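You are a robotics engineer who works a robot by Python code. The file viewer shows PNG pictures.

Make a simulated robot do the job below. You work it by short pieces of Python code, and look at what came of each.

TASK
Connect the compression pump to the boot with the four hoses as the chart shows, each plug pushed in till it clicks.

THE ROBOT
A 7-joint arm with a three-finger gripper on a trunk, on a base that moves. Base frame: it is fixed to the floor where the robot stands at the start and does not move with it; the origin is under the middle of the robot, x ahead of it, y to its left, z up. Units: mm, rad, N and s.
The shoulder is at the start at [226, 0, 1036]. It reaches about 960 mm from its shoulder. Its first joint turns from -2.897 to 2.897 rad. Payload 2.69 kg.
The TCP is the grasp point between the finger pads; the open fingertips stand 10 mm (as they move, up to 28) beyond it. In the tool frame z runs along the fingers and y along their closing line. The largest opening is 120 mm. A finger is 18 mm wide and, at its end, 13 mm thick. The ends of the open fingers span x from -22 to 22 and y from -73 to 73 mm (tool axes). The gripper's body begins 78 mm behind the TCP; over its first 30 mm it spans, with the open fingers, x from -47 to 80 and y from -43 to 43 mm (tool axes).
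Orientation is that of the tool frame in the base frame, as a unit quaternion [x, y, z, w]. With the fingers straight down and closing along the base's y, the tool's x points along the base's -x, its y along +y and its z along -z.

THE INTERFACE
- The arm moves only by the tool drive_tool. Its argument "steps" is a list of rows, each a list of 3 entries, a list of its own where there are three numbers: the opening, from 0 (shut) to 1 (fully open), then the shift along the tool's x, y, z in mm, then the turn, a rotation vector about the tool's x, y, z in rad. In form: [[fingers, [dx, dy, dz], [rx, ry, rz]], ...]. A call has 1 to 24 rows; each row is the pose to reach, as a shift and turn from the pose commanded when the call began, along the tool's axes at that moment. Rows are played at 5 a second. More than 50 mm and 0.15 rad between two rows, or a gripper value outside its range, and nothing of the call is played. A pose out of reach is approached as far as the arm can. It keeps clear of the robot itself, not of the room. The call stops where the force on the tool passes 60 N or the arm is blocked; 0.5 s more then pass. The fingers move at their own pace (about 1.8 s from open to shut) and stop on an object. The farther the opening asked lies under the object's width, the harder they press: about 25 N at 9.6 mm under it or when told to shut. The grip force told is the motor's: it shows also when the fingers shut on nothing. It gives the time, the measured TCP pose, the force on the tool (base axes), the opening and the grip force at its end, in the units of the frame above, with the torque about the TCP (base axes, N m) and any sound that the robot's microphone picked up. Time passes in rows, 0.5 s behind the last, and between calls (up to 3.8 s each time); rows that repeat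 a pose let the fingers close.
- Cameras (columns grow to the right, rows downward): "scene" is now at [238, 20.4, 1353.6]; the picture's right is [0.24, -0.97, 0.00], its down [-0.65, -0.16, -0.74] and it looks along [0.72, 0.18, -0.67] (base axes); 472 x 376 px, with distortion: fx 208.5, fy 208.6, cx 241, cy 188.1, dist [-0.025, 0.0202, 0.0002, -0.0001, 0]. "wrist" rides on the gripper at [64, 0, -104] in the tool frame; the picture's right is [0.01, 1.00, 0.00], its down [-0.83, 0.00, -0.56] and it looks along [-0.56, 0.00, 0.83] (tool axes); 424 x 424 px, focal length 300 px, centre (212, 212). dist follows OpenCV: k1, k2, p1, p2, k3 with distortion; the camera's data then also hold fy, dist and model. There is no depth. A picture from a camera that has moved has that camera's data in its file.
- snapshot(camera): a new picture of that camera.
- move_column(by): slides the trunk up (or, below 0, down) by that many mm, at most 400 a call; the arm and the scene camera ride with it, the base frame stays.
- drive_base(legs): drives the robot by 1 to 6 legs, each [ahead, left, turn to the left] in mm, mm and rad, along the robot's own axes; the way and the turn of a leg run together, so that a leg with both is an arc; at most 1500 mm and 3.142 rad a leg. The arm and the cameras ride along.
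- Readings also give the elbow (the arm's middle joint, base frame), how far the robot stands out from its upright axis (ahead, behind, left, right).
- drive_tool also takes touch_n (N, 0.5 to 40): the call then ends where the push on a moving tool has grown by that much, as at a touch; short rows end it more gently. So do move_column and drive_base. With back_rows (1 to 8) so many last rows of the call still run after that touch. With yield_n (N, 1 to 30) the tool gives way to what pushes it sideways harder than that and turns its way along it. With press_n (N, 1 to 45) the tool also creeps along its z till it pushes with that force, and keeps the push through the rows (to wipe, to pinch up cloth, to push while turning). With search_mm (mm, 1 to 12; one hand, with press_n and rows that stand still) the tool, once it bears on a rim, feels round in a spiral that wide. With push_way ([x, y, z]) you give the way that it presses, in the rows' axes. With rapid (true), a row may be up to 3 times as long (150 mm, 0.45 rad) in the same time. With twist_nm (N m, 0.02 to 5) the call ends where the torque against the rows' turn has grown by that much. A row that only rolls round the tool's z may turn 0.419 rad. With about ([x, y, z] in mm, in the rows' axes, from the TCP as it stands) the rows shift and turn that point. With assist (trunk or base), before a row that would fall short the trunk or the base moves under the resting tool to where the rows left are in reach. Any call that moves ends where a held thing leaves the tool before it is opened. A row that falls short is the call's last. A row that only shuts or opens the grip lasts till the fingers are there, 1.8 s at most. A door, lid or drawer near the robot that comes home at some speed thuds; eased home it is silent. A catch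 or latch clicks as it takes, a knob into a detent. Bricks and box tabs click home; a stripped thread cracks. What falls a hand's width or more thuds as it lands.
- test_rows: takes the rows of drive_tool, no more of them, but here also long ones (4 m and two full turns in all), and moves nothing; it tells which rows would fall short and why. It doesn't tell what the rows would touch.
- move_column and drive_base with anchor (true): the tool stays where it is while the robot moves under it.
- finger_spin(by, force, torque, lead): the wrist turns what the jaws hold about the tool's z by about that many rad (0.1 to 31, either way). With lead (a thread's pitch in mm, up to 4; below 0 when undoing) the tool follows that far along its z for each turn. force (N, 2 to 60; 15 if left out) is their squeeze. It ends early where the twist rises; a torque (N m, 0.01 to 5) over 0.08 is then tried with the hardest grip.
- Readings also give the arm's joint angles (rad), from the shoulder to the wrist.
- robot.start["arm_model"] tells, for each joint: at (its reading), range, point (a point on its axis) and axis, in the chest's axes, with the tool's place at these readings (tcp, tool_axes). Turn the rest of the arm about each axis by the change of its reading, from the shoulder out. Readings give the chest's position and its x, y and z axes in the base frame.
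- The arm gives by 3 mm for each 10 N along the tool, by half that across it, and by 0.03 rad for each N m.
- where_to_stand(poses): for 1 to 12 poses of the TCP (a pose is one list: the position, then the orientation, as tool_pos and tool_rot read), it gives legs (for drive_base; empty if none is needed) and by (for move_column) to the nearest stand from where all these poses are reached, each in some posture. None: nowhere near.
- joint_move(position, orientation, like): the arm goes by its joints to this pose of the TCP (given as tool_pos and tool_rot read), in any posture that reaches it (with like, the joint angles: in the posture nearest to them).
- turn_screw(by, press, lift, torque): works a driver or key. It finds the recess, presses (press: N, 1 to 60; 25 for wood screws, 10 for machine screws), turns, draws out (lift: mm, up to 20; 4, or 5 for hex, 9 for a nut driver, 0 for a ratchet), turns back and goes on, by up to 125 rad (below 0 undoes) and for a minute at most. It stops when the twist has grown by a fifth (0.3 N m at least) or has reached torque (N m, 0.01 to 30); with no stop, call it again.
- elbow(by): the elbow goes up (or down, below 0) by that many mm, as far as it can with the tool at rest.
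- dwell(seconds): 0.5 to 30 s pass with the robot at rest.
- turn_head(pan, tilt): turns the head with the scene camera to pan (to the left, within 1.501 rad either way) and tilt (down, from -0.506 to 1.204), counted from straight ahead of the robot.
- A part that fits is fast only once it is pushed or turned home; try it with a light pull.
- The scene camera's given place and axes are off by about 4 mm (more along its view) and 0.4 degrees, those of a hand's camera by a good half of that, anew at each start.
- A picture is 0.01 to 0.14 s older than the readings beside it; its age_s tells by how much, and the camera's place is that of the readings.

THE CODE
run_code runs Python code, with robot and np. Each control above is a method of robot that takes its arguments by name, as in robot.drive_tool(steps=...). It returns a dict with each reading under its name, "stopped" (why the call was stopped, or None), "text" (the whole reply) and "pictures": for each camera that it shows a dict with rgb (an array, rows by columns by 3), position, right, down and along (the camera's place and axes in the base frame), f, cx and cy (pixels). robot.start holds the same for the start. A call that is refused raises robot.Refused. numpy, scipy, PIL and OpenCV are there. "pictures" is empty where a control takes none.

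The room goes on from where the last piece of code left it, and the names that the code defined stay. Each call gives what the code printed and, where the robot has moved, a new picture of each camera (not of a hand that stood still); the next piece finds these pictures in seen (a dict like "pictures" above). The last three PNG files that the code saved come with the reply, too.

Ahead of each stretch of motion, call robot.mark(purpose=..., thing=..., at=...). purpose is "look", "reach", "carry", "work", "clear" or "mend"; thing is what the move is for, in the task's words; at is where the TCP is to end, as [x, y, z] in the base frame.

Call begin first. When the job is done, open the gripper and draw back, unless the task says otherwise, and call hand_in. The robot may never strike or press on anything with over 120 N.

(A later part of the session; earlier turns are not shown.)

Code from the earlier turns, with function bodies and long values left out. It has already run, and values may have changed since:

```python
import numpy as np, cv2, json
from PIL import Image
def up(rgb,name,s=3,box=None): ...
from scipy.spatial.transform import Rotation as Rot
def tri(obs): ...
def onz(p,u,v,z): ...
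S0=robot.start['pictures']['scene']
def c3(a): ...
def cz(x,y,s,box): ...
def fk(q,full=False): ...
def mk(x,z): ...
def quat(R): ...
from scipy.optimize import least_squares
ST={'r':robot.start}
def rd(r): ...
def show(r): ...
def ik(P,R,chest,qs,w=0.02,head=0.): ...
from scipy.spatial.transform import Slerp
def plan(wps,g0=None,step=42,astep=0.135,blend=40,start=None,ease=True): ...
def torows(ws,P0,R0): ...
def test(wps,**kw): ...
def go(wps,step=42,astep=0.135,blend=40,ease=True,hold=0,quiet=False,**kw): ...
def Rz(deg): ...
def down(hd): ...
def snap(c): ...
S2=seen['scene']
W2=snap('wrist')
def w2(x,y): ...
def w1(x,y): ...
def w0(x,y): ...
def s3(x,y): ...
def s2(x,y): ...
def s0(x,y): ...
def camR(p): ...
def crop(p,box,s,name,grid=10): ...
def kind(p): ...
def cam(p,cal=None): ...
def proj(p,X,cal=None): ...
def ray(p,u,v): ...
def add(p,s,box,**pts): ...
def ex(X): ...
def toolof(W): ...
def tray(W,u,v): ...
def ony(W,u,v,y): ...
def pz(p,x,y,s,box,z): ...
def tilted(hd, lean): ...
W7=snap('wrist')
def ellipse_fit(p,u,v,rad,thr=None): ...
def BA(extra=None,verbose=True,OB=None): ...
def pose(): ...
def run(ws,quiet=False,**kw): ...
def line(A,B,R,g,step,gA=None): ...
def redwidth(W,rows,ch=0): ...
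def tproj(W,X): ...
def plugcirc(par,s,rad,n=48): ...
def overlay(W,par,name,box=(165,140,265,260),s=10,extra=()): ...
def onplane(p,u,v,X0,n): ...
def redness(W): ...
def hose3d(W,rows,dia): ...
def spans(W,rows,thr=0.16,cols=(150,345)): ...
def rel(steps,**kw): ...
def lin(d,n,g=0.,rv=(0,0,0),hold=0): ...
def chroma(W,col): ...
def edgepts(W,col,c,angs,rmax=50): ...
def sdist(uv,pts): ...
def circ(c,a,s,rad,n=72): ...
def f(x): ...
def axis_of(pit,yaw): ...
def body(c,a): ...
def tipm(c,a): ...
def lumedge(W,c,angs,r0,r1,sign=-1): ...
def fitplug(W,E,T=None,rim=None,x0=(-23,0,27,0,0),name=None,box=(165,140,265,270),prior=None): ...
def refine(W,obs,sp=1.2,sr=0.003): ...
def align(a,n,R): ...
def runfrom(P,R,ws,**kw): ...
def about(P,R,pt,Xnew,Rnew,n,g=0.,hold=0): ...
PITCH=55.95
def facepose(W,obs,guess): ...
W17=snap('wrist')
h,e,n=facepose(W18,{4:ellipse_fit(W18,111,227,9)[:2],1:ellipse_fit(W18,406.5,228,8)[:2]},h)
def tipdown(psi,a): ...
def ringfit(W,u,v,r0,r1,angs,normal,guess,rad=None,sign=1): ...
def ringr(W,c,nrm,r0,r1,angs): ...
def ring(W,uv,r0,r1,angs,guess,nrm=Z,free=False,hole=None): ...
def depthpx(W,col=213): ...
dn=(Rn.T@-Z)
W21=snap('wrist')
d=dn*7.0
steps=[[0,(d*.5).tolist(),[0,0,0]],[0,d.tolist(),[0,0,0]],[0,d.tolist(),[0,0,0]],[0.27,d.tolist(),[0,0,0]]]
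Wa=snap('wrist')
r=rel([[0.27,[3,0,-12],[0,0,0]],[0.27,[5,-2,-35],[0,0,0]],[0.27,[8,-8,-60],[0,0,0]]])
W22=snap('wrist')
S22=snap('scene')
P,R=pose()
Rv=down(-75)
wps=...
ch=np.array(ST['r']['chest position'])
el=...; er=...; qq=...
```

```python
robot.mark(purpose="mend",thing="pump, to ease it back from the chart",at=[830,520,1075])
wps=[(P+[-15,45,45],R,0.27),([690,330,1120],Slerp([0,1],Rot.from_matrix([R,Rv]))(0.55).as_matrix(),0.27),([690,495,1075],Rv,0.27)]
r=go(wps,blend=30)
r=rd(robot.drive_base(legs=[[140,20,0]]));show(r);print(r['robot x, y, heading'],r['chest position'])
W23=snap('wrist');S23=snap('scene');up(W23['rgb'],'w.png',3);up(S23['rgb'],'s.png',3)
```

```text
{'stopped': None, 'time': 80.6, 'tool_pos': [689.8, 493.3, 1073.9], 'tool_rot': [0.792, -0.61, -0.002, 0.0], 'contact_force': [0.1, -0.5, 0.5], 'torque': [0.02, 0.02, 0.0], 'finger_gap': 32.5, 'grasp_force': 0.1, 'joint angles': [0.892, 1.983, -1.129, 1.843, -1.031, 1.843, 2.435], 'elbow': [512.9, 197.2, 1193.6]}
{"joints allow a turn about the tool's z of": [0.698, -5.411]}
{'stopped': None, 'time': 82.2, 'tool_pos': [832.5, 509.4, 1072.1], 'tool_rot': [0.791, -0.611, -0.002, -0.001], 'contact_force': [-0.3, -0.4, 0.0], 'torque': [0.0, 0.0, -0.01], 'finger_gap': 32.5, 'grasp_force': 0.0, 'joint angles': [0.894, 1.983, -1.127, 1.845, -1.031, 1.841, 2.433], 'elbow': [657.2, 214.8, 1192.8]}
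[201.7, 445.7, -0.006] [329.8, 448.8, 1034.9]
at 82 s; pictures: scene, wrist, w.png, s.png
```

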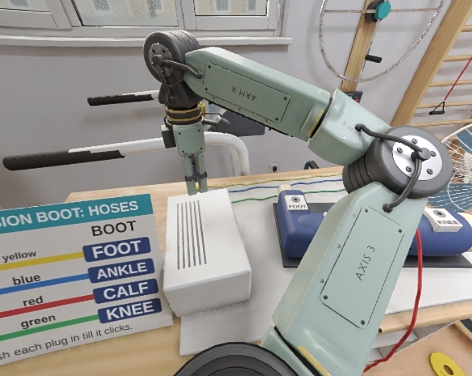

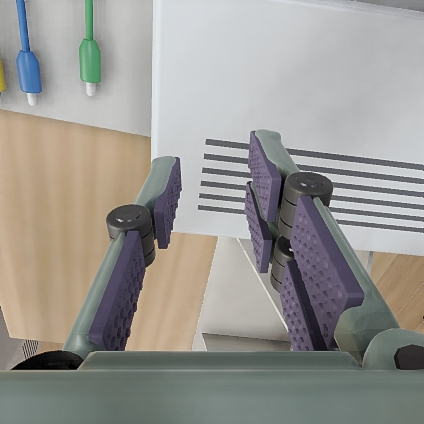

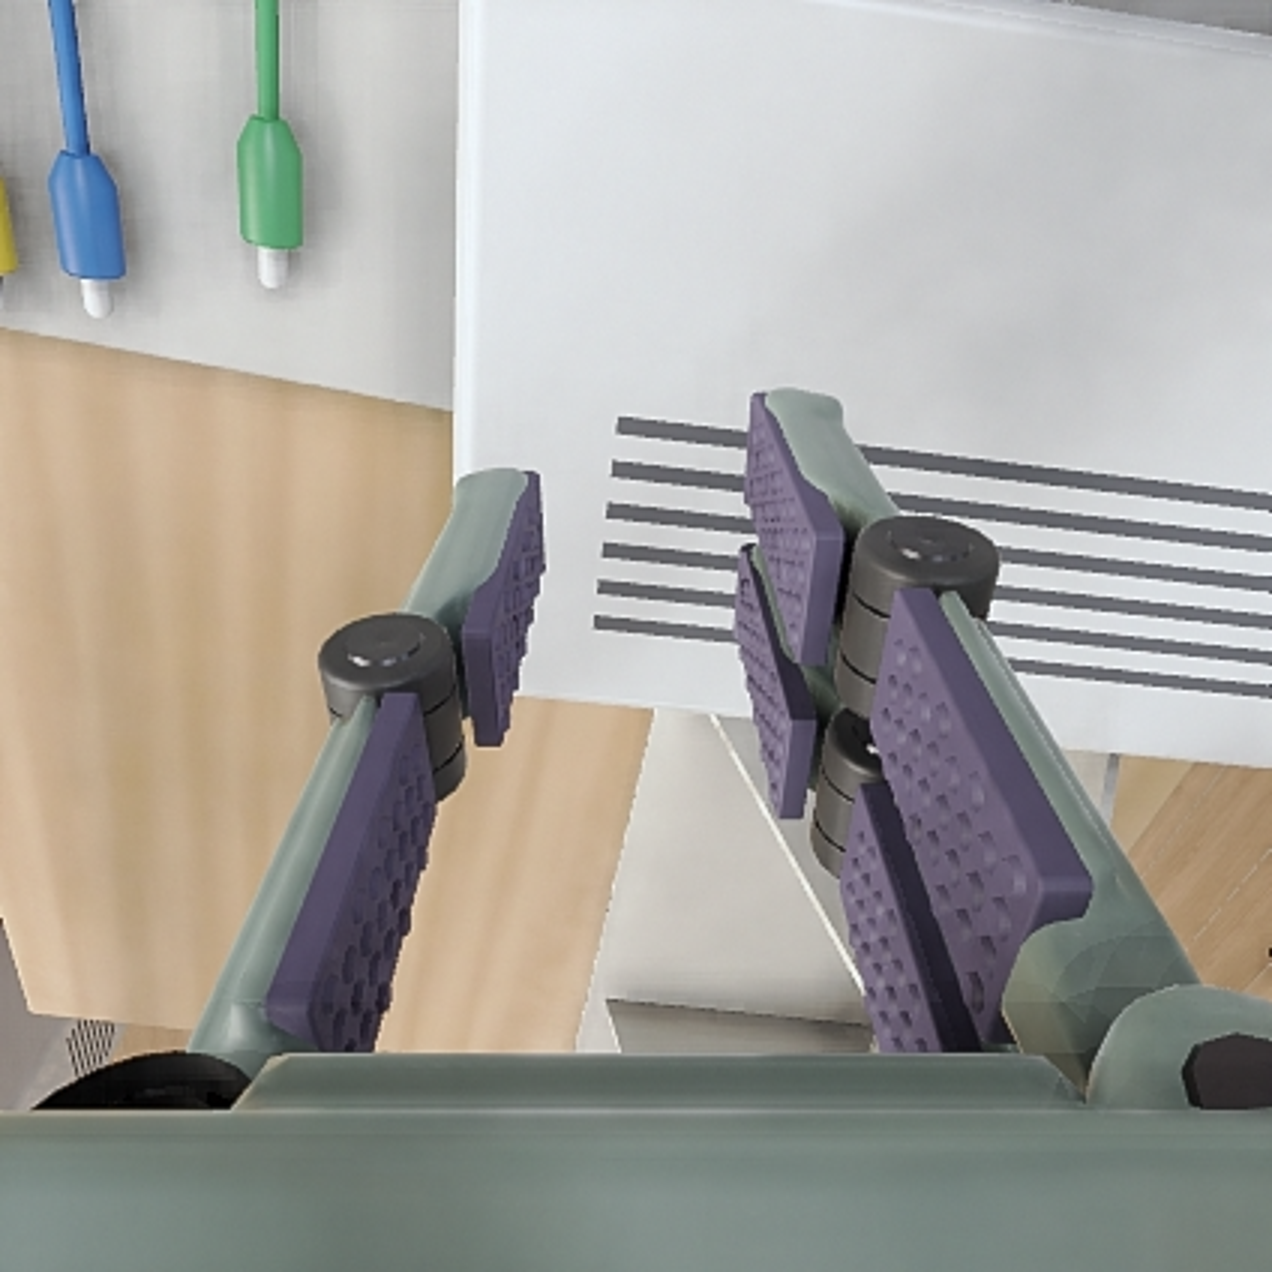

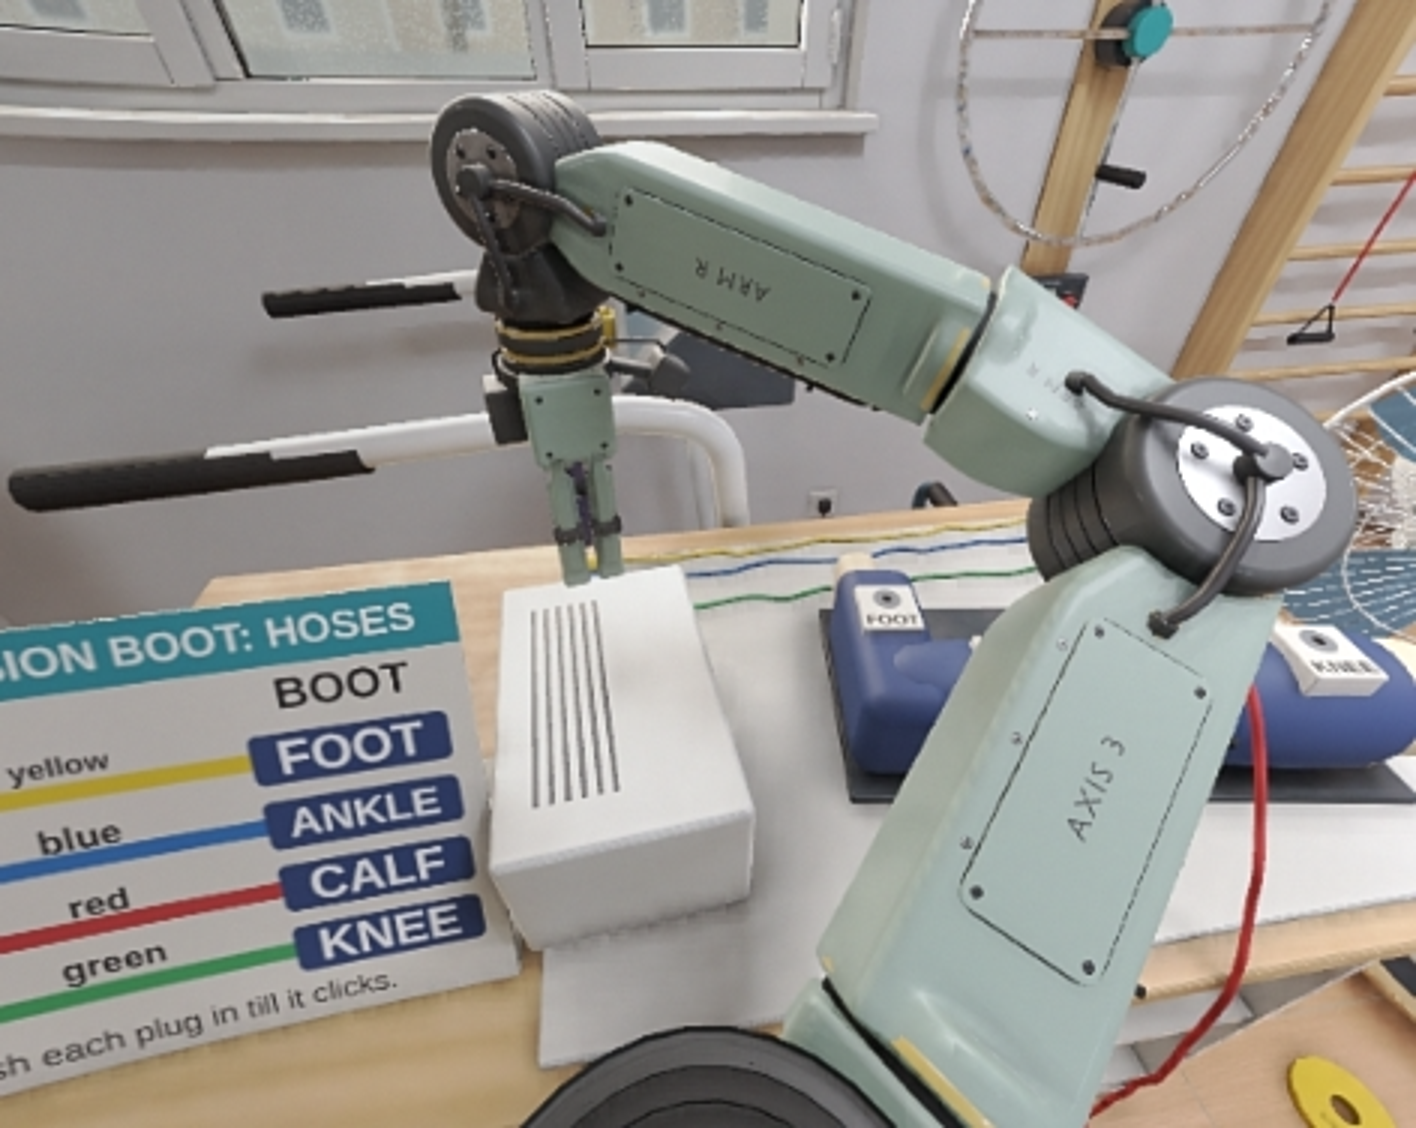

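```python
print('pump back edge',[onz(W23,x/3,y/3,992) for x,y in [(530,698),(700,715),(1080,750),(1270,768)]])
print('chart base far edge',[onz(W23,x/3,y/3,863) for x,y in [(654,712),(580,1040)]],'board',onz(W23,1112/3,780/3,863))
print('vents far ends',onz(W23,617/3,425/3,994),onz(W23,594/3,622/3,994))
def fitlying(W,col,c0,hd0,z=None,rmax=30,name=None,zs=0.3):
    """plug lying on the mat: front-face centre and heading in the base frame; c0 = pixel inside the body"""
    X0=onz(W,*c0,877);a0=np.array([np.cos(np.radians(hd0)),np.sin(np.radians(hd0)),0]);d=proj(W,X0+10*a0)-proj(W,X0);an=np.degrees(np.arctan2(d[0],d[1]))
    E=edgepts(W,col,c0,[an+k for k in range(-160,161,8)],rmax=rmax)
    def f(x):
        a=np.array([np.cos(x[3]),np.sin(x[3]),0]);return np.r_[sdist(proj(W,body(x[:3],a)),E)/0.3,(x[2]-(z or 877))/(zs if z else 20)]
    s=least_squares(f,np.r_[X0+16*a0,np.radians(hd0)],loss='soft_l1',x_scale=[1,1,1,.03]);x=s.x;a=np.array([np.cos(x[3]),np.sin(x[3]),0])
    print(col,'front',x[:3].round(1),'heading',np.degrees(x[3]).round(1),'rms',np.std(s.fun).round(2))
    if name:
        box=(max(0,int(c0[0]-45)),max(0,int(c0[1]-45)),int(c0[0]+45),int(c0[1]+55));sc=8;crop(W,box,sc,name);im=np.array(Image.open(name))
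        for u,v in proj(W,np.vstack([body(x[:3],a)[::2],tipm(x[:3],a)[72::3]])): cv2.circle(im,(int((u-box[0])*sc),int((v-box[1])*sc)),1,(255,0,255),-1)
        Image.fromarray(im).save(name)
    return x[:3],a
fitlying(W23,'green',(90,62),93);gF,gA=fitlying(W23,'green',(90,62),93,z=877,name='a.png')
fitlying(W23,'blue',(29,73),93);bF,bA=fitlying(W23,'blue',(29,73),93,z=877)
print('green tip, two views',tri([(W23,273/3,284/3),(W2,256/3,703/3)]),tri([(W23,273/3,284/3),(W17,52/3,730/3)]))
```

```text
pump back edge [array([840.2, 588.4, 992. ]), array([796.2, 582.7, 992. ]), array([693.5, 568.3, 992. ]), array([639.7, 561. , 992. ])]
chart base far edge [array([777.8, 683.8, 863. ]), array([753.7, 937.3, 863. ])] board [558.3 668.7 863. ]
vents far ends [836.6 511.  994. ] [829.9 560.2 994. ]
green front [944.7 524.1 876.8] heading 93.7 rms 0.39
green front [944.6 524.1 877. ] heading 93.7 rms 0.39
blue front [998.  547.2 877.3] heading 93.4 rms 0.42
blue front [998.2 547.3 877. ] heading 93.4 rms 0.42
green tip, two views (array([944.4, 536.1, 878.6]), [1.2, 1.2]) (array([943. , 535.9, 880.2]), [0.3, 0.3])
at 82 s; pictures: a.png
```

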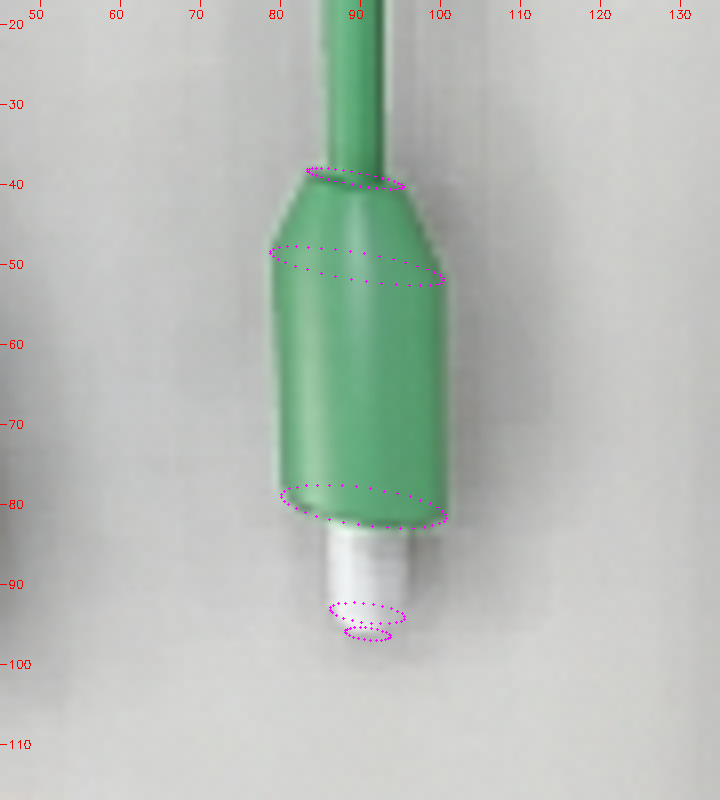

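```python
def hd_of(a): return np.degrees(np.arctan2(-a[1],-a[0]))
Rg=down(hd_of(gA));G=gF-23.3*gA;G[2]=899
robot.mark(purpose="reach",thing="green hose, pump-end plug",at=G.round().tolist())
r=go([([G[0]-8,G[1],1062],Rg,0.27),(G+[0,0,35],Rg,0.27)],step=36,blend=30,hold=1)
W24=snap('wrist');up(W24['rgb'],'w.png',2)
uv=proj(W24,gF-14*gA);fitlying(W24,'green',uv,93.7,rmax=45);gF,gA=fitlying(W24,'green',uv,93.7,z=877,rmax=45,name='a.png')
```

```text
{'stopped': None, 'time': 84.4, 'tool_pos': [947.1, 503.8, 934.3], 'tool_rot': [0.73, -0.683, 0.0, -0.003], 'contact_force': [0.6, 0.0, -0.2], 'torque': [-0.01, 0.0, 0.02], 'finger_gap': 32.5, 'grasp_force': 0.2, 'joint angles': [0.754, 1.833, -1.463, 1.663, -1.299, 1.646, 2.436], 'elbow': [704.3, 236.4, 1129.5]}
{"joints allow a turn about the tool's z of": [0.698, -5.411]}
green front [945.6 527.1 874.1] heading 93.5 rms 8.79
green front [945.6 526.7 874.9] heading 93.4 rms 8.82
at 84 s; pictures: scene, wrist, w.png, a.png
```

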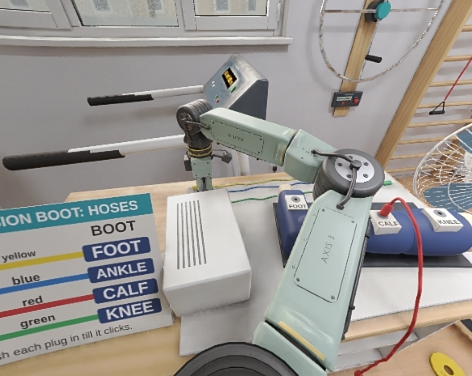

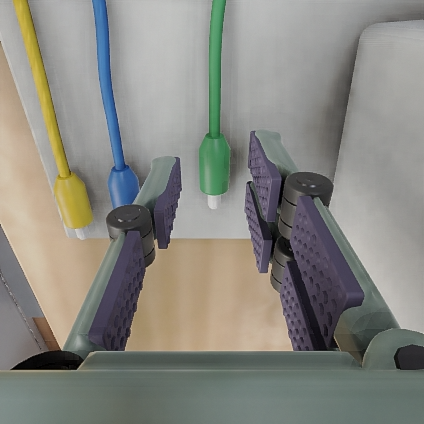

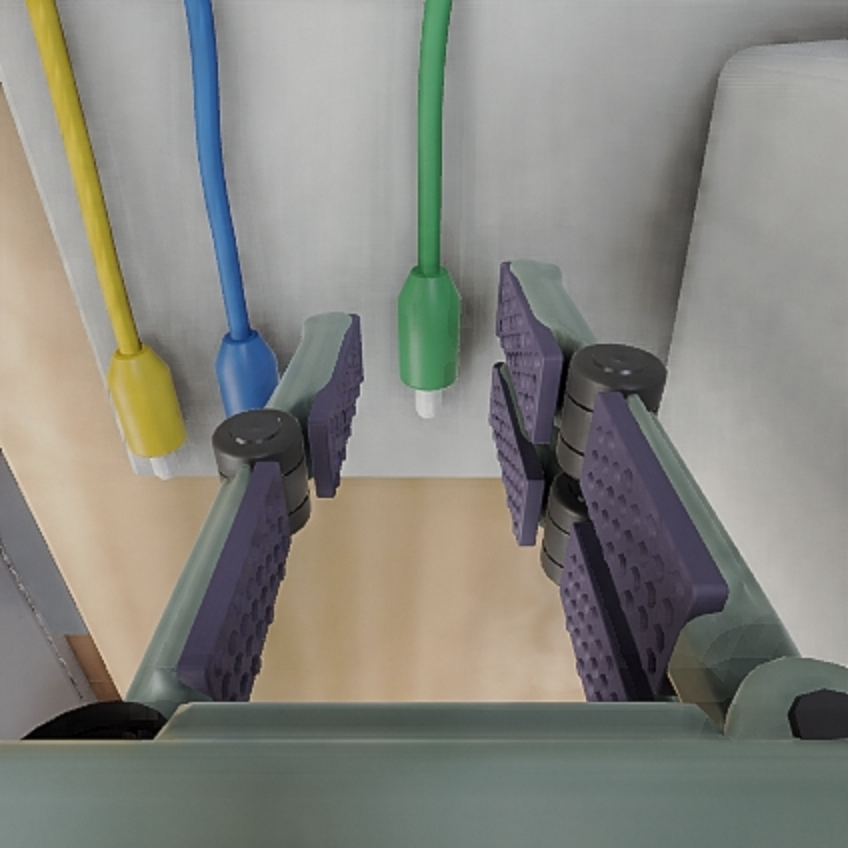

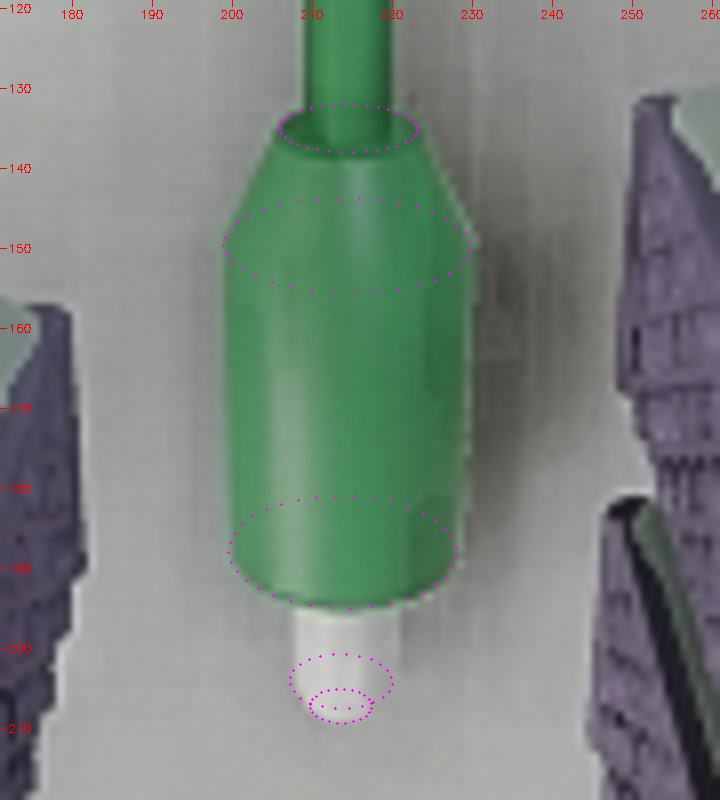

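```python
def slide_to_z(W,X,z):
    o,_=cam(W);return o+(X-o)*(z-o[2])/(X[2]-o[2])
def grasp_down(W,F,A,back=23.0,zt=899,g=0.25):
    P,R=toolof(W);F=slide_to_z(W,F,877);Rg=down(hd_of(A));G=F-back*A;G[2]=zt
    ws=line(P,G+[0,0,7],Rg,g,7,gA=ST['g'])+line(G+[0,0,7],G-[0,0,5],Rg,g,1.2)
    return runfrom(P,R,ws,touch_n=3.5)
r=grasp_down(W24,gF,gA)
W25=snap('wrist');crop(W25,(140,110,290,280),6,'a.png');print(toolof(W25)[0])
```

```text
{'stopped': "stopped in row 13: the force on the tool changed by as much as was asked; the commanded pose now lies on the row's line, as far along as the tool got", 'time': 87.7, 'tool_pos': [947.2, 502.2, 899.4], 'tool_rot': [0.729, -0.684, 0.003, 0.0], 'contact_force': [0.4, 0.1, 0.5], 'torque': [0.02, -0.01, 0.0], 'finger_gap': 30.2, 'grasp_force': 0.1, 'joint angles': [0.761, 1.798, -1.511, 1.698, -1.342, 1.6, 2.449], 'elbow': [707.1, 233.6, 1119.1]}
{"joints allow a turn about the tool's z of": [0.698, -5.411], 'stopped in row 13': "the force on the tool changed by as much as was asked; the commanded pose now lies on the row's line, as far along as the tool got"}
[946.33874121 501.64483527 901.31418085]
at 88 s; pictures: scene, wrist, a.png
```

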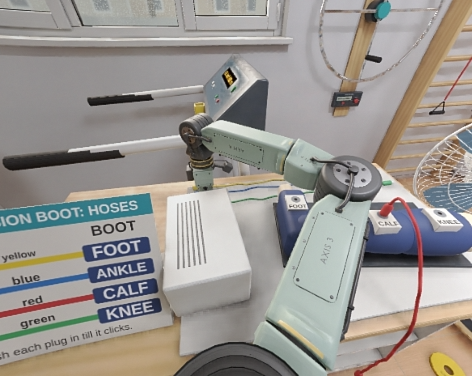

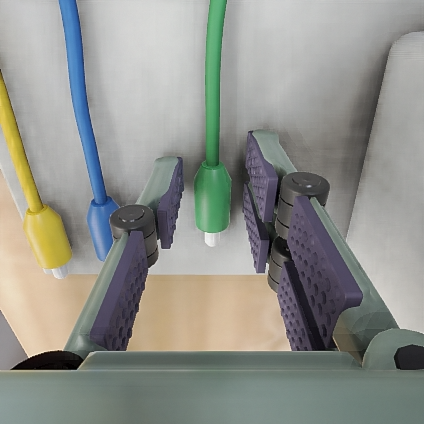

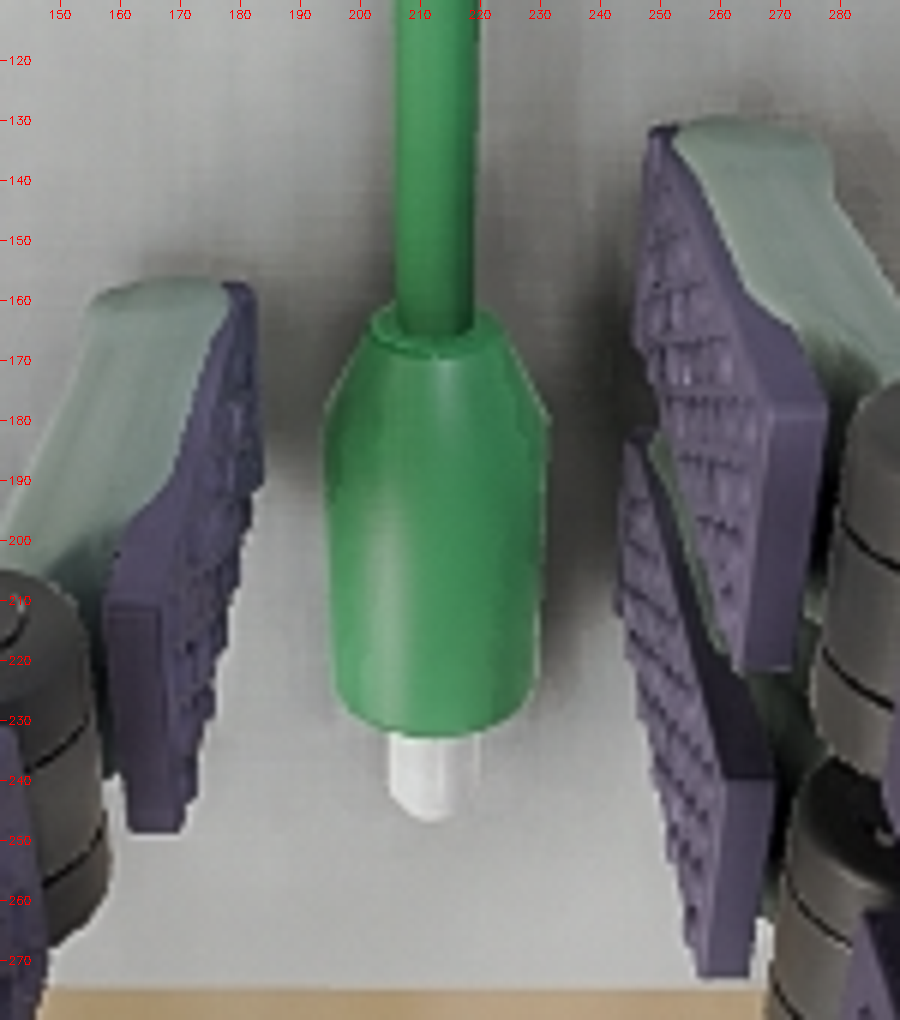

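```python
r=rel([[0.19,[0,0,1.5],[0,0,0]],[0.0,[0,0,2.8],[0,0,0]],[0.0,[0,0,2.8],[0,0,0]],[0.0,[0,0,2.8],[0,0,0]]])
W26=snap('wrist');print(toolof(W26)[0])
def inhand(W,col,name='a.png',tc=None,x0=(-23,0,24,0,0),c0=(214,200),lim=160):
    E=edgepts(W,col,c0,list(range(-lim,lim+1,8)));T=lumedge(W,tc,range(-50,51,20),3,11,sign=0) if tc else None
    return fitplug(W,E,T,x0=x0,name=name)
c,a=inhand(W26,'green')
```

```text
{'stopped': None, 'time': 88.5, 'tool_pos': [946.2, 501.3, 899.0], 'tool_rot': [0.73, -0.684, 0.001, 0.0], 'contact_force': [-1.9, -0.5, 5.5], 'torque': [0.05, 0.13, 0.04], 'finger_gap': 17.6, 'grasp_force': 24.9, 'joint angles': [0.761, 1.796, -1.513, 1.698, -1.34, 1.599, 2.447], 'elbow': [708.3, 233.1, 1120.6]}
{'mean force': [-1.57, -0.47, 4.99], "joints allow a turn about the tool's z of": [0.698, -5.411]}
[946.40037363 501.42030776 900.82134865]
front [-26.   -0.3  24.9] pitch -5.5 yaw -0.8 sd [0.4 0.1 0.8] [3.6 0.4] tip [-40.3  -0.5  23.5] [212.6 246.6] rms 10.17
at 89 s; pictures: scene, wrist, a.png
```

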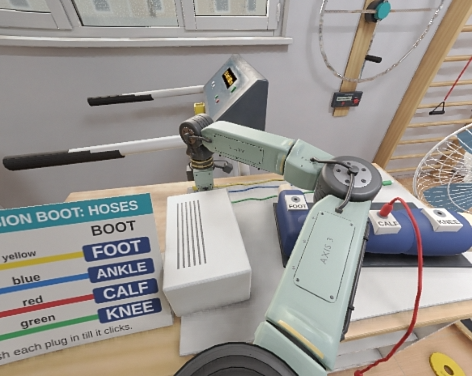

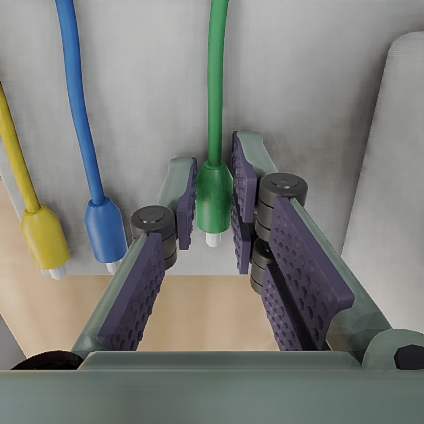

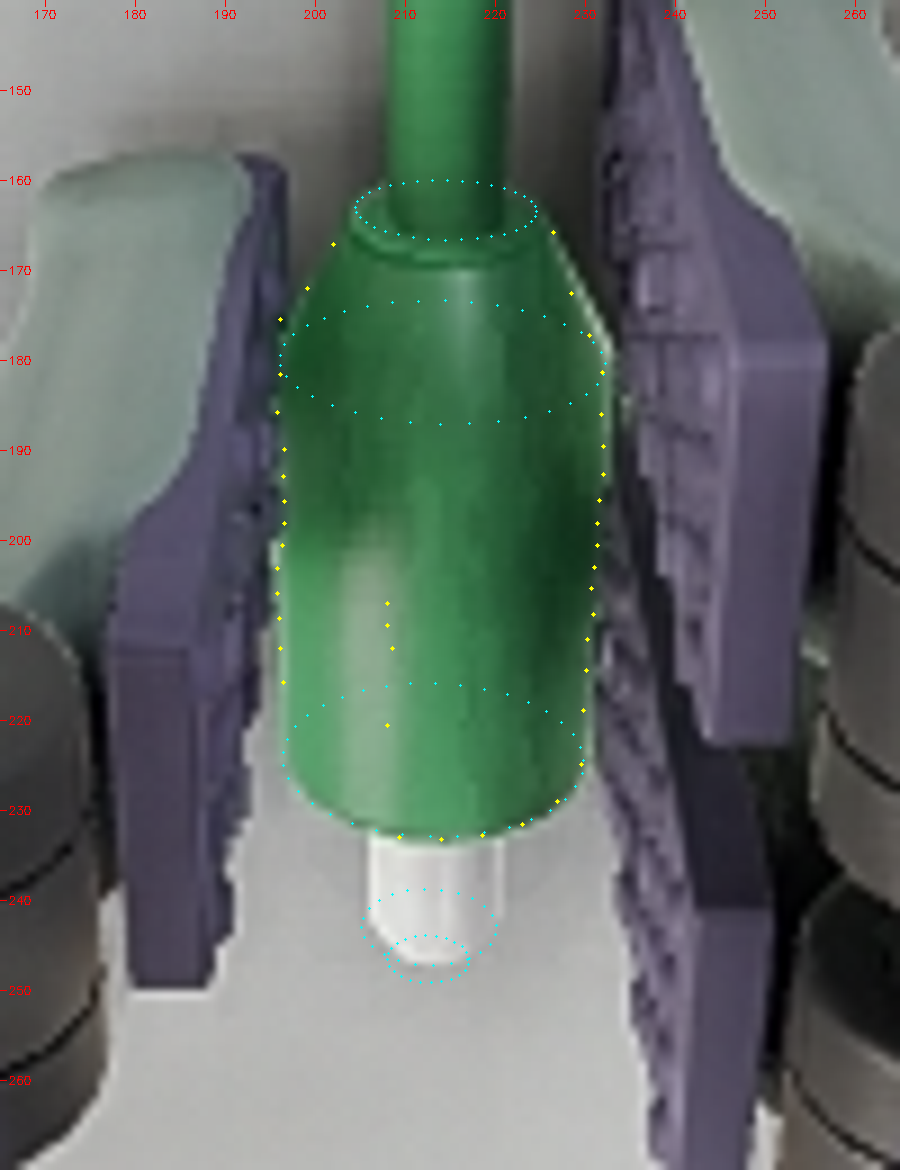

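```python
h3,eP,nP=h.copy(),e.copy(),n.copy()
def sock(k): return h3+eP*PITCH*(k-3)
RP=down(hd_of(nP));tpG=np.array([-38.3,-0.4,22.9])
T4=sock(4)-7*nP-RP@tpG
robot.mark(purpose="carry",thing="green hose, plug to pump socket 4",at=T4.round().tolist())
P,R=pose()
r=go([(P+[0,0,140],R,0),([T4[0]+25,T4[1]+15,1055],RP,0),(T4+[0,0,60],RP,0),(T4+[0,0,5],RP,0)],step=32,blend=25,hold=1)
W27=snap('wrist');up(W27['rgb'],'w.png',3);crop(W27,(165,140,265,270),9,'c.png');S27=snap('scene');crop(S27,(130,130,472,340),4.5,'s.png',0)
```

```text
{'stopped': None, 'time': 91.7, 'tool_pos': [851.6, 387.7, 945.1], 'tool_rot': [0.752, -0.659, 0.001, 0.0], 'contact_force': [0.0, 0.6, -0.9], 'torque': [0.01, -0.04, 0.04], 'finger_gap': 17.6, 'grasp_force': 24.4, 'joint angles': [1.176, 1.799, -1.319, 1.993, -1.258, 1.7, 2.3], 'elbow': [594.0, 139.1, 1124.1]}
{"joints allow a turn about the tool's z of": [0.698, -5.236]}
at 92 s; pictures: scene, wrist, w.png, c.png, s.png
```

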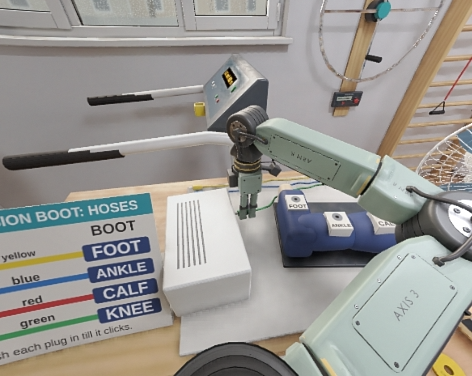

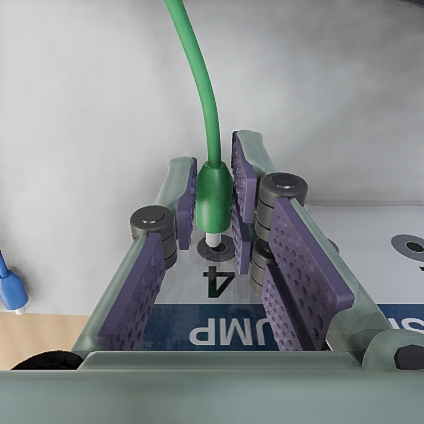

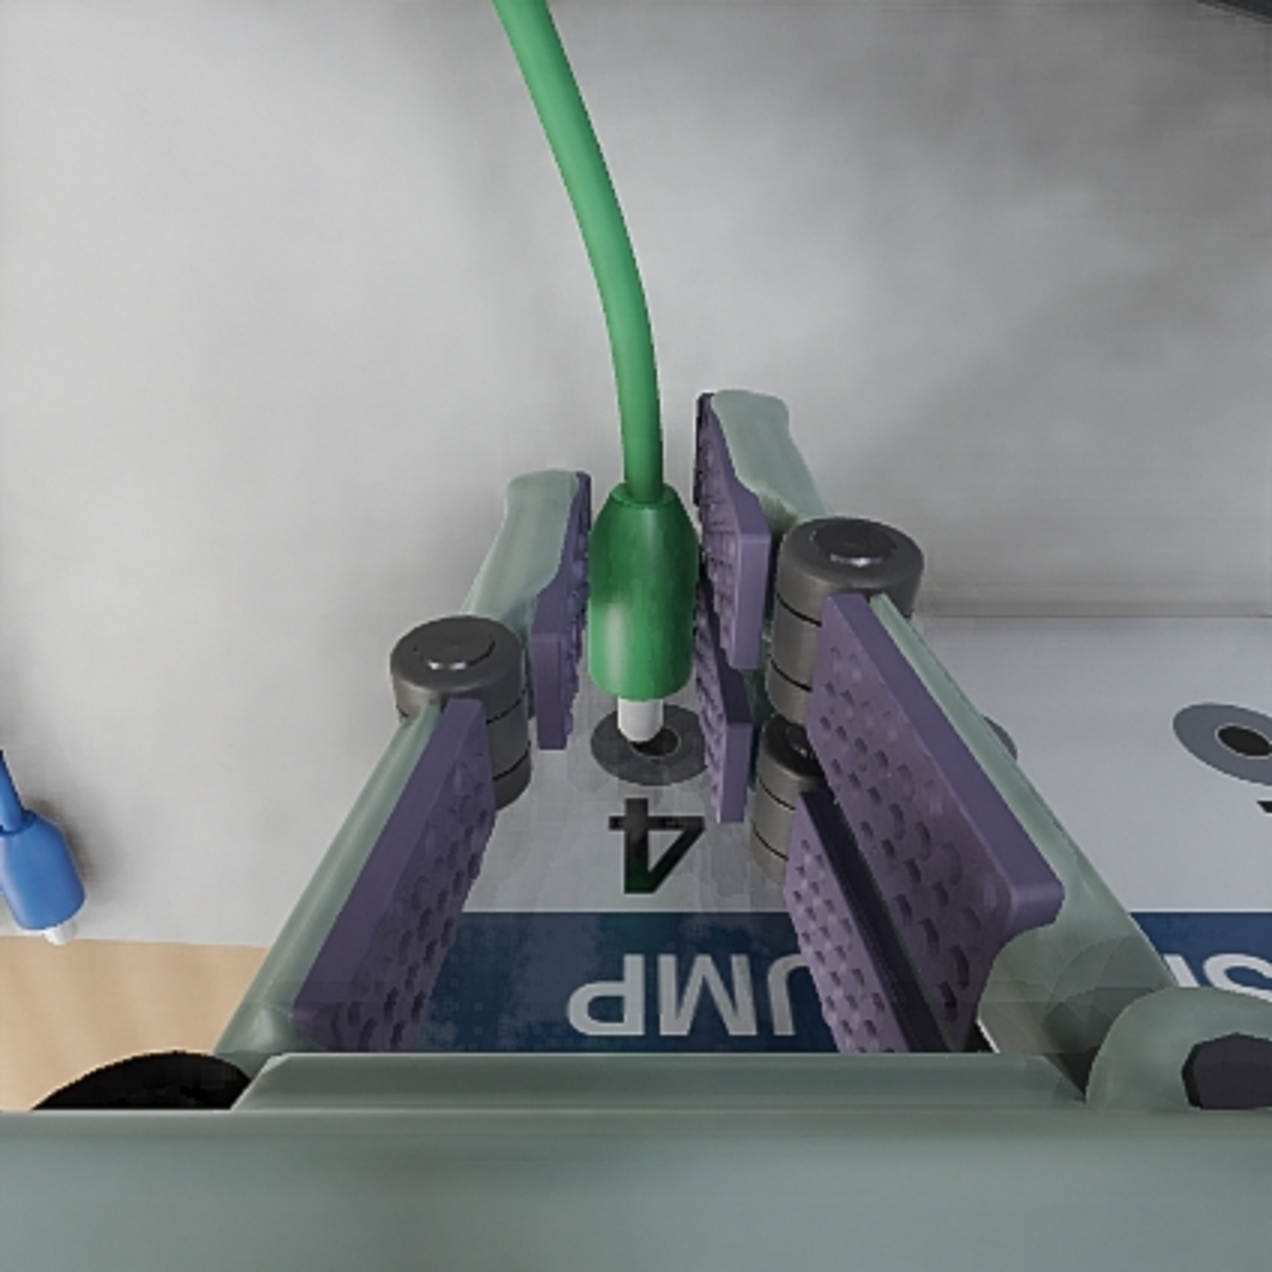

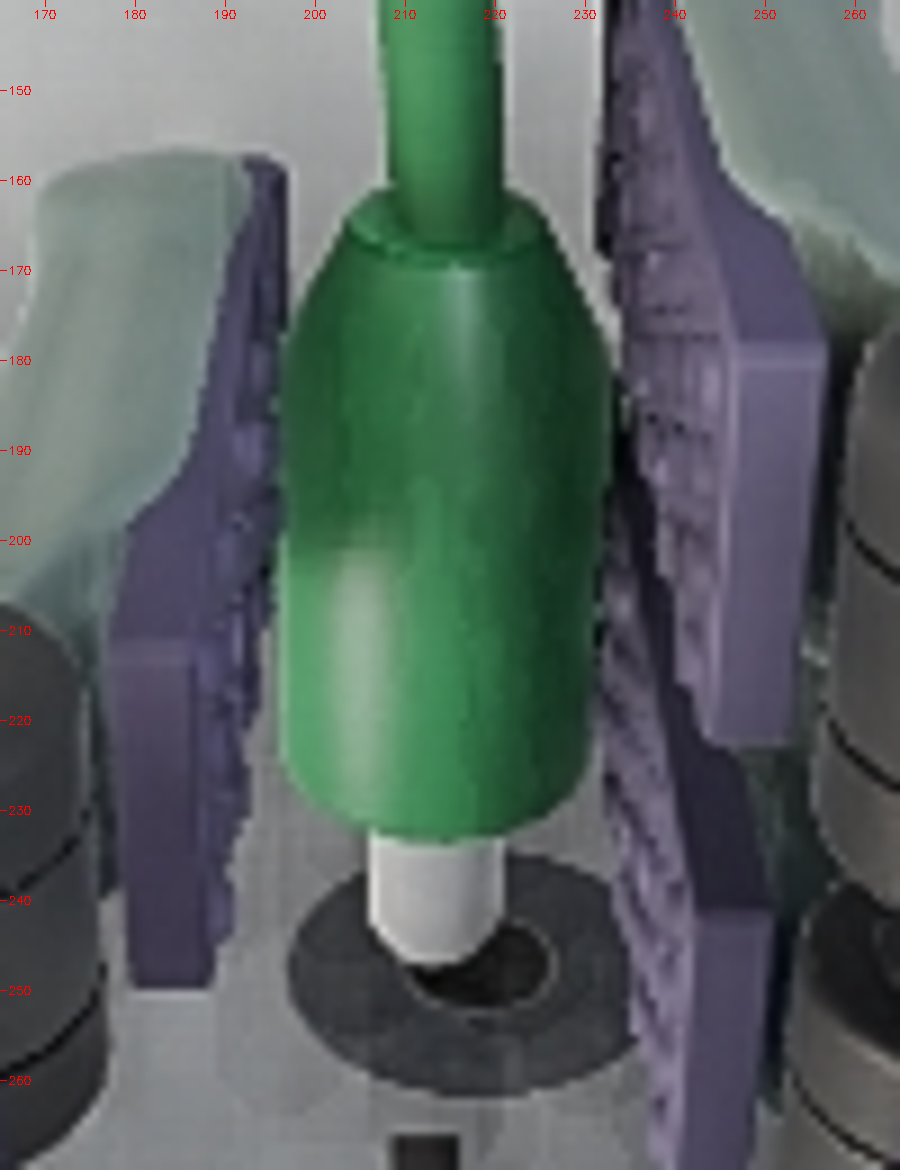

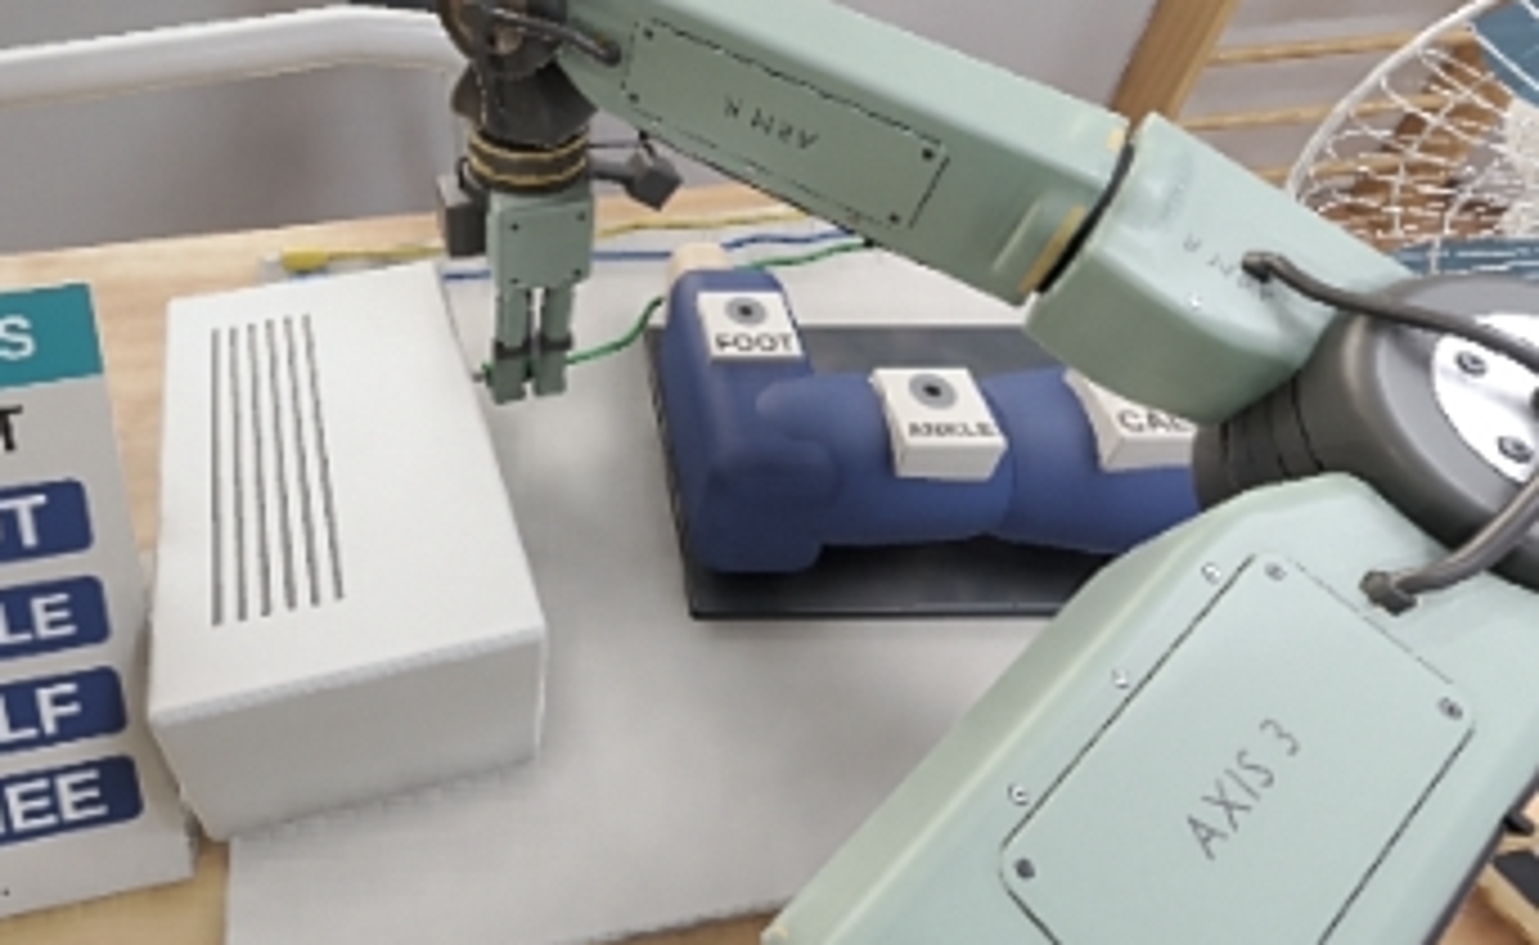

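```python
def face2(W,obs):
    global h3,eP,nP
    h3,eP,nP=facepose(W,obs,h3)
def onzt(W,u,v,z):
    o,d=tray(W,u,v);return o+d*(z-o[2])/d[2]
print(ellipse_fit(W27,415.3,247.3,8))
face2(W27,{4:(218.2,247.3),2:ellipse_fit(W27,415.3,247.3,8)[:2]})
P,R=toolof(W27);tpG=onzt(W27,213.4,244.0,22.9);aG=axis_of(0,np.radians(-0.3));d=P+R@tpG-sock(4);print(tpG,'tip-hole',d@nP,d@eP,d[2])
Rn=align(aG,nP,R)
robot.mark(purpose="work",thing="green hose, plug into pump socket 4",at=(sock(4)+14*nP-Rn@tpG).round().tolist())
ws=about(P,R,tpG,sock(4)-2*nP,Rn,2);Pn=ws[-1][0];ws+=[(Pn+nP*s_,Rn,0.) for s_ in (3,6,9,12,14)];ws+=[ws[-1]]*2
r=runfrom(P,R,ws)
W28=snap('wrist');up(W28['rgb'],'w.png',2.5);crop(W28,(165,140,265,270),9,'c.png')
```

```text
(415.12408542633057, 247.21880340576172, 7.742399215698242, 17.962554931640625)
face: s3 [787.3 423.2 918.4] yaw 7.8 res [-0.01 -0.    0.01  0.  ]
[-37.97217125  -0.08230976  22.9       ] tip-hole -5.995734212101967 2.7598386027329735 4.3138723304837185
{'stopped': None, 'time': 93.8, 'tool_pos': [845.2, 401.9, 939.8], 'tool_rot': [0.753, -0.658, 0.004, 0.001], 'contact_force': [4.1, -6.9, 0.4], 'torque': [-0.07, -0.07, -0.08], 'finger_gap': 18.0, 'grasp_force': 24.8, 'joint angles': [1.159, 1.803, -1.326, 2.028, -1.262, 1.684, 2.344], 'elbow': [599.8, 141.8, 1127.7]}
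{'mean force': [4.18, -6.62, 0.76], "joints allow a turn about the tool's z of": [0.698, -5.411]}
at 94 s; pictures: scene, wrist, w.png, c.png
```

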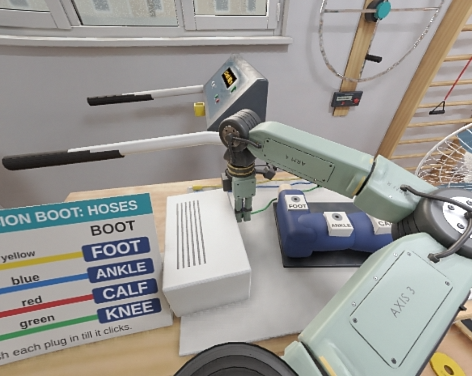

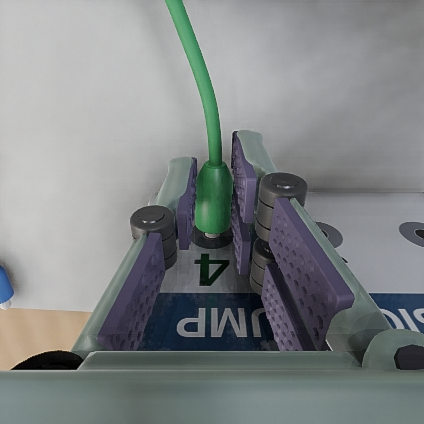

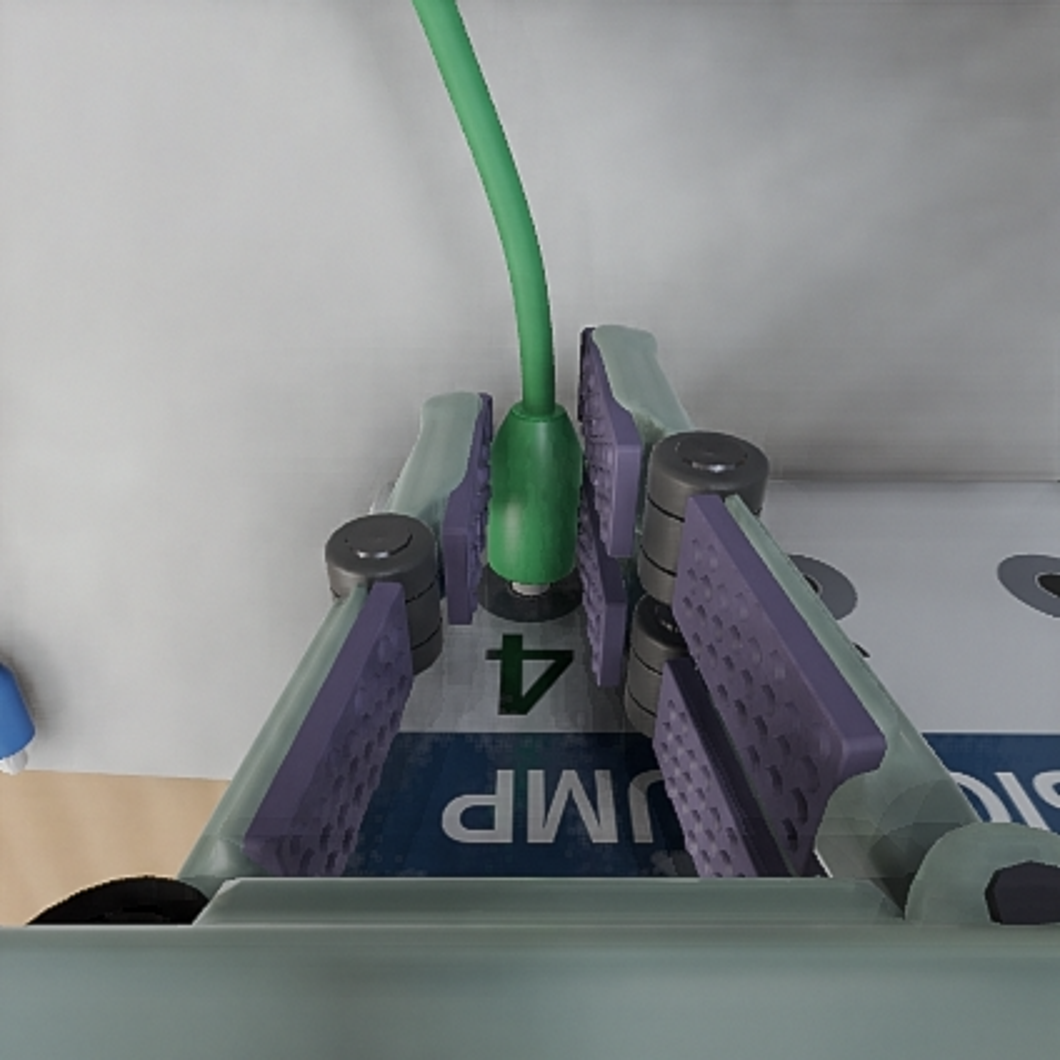

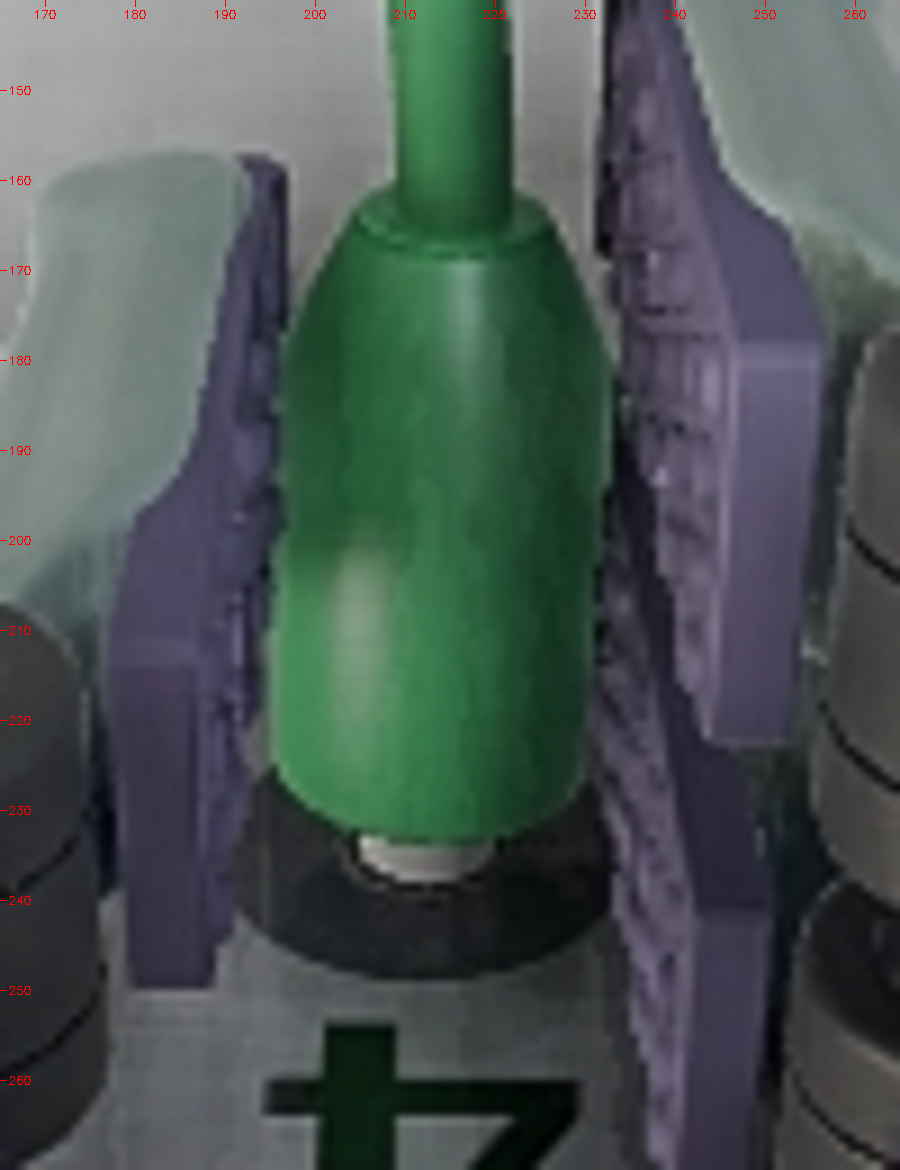

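```python
def comp(r):
    F=np.array(r.get('mean force',r['contact_force']));return 'axial %.1f side %.1f up %.1f heard %s'%(F@nP,F@eP,F[2],r.get('heard'))
def wmove(ds,g=0.,**kw):
    P,R=pose();r=rd(robot.drive_tool(steps=[[g,(R.T@np.array(d,float)).round(2).tolist(),[0,0,0]] for d in ds],**kw));ST['g']=g
    print(r['stopped'],r['tool_pos'],r['finger_gap'],r['torque'],comp(r));return r
r=wmove([1.3*eP+1*nP,1.3*eP+3*nP,1.3*eP+5*nP,1.3*eP+7*nP,1.3*eP+7*nP,1.3*eP+7*nP])
W29=snap('wrist');crop(W29,(165,140,265,270),9,'c.png');S29=snap('scene');crop(S29,(130,180,260,350),6,'a.png');crop(S27,(130,180,260,350),6,'b.png')
```

```text
None [844.3, 408.6, 941.1] 18.0 [-0.08, -0.08, -0.08] axial -6.9 side 3.1 up 0.4 heard None
at 95 s; pictures: scene, wrist, c.png, a.png, b.png
```

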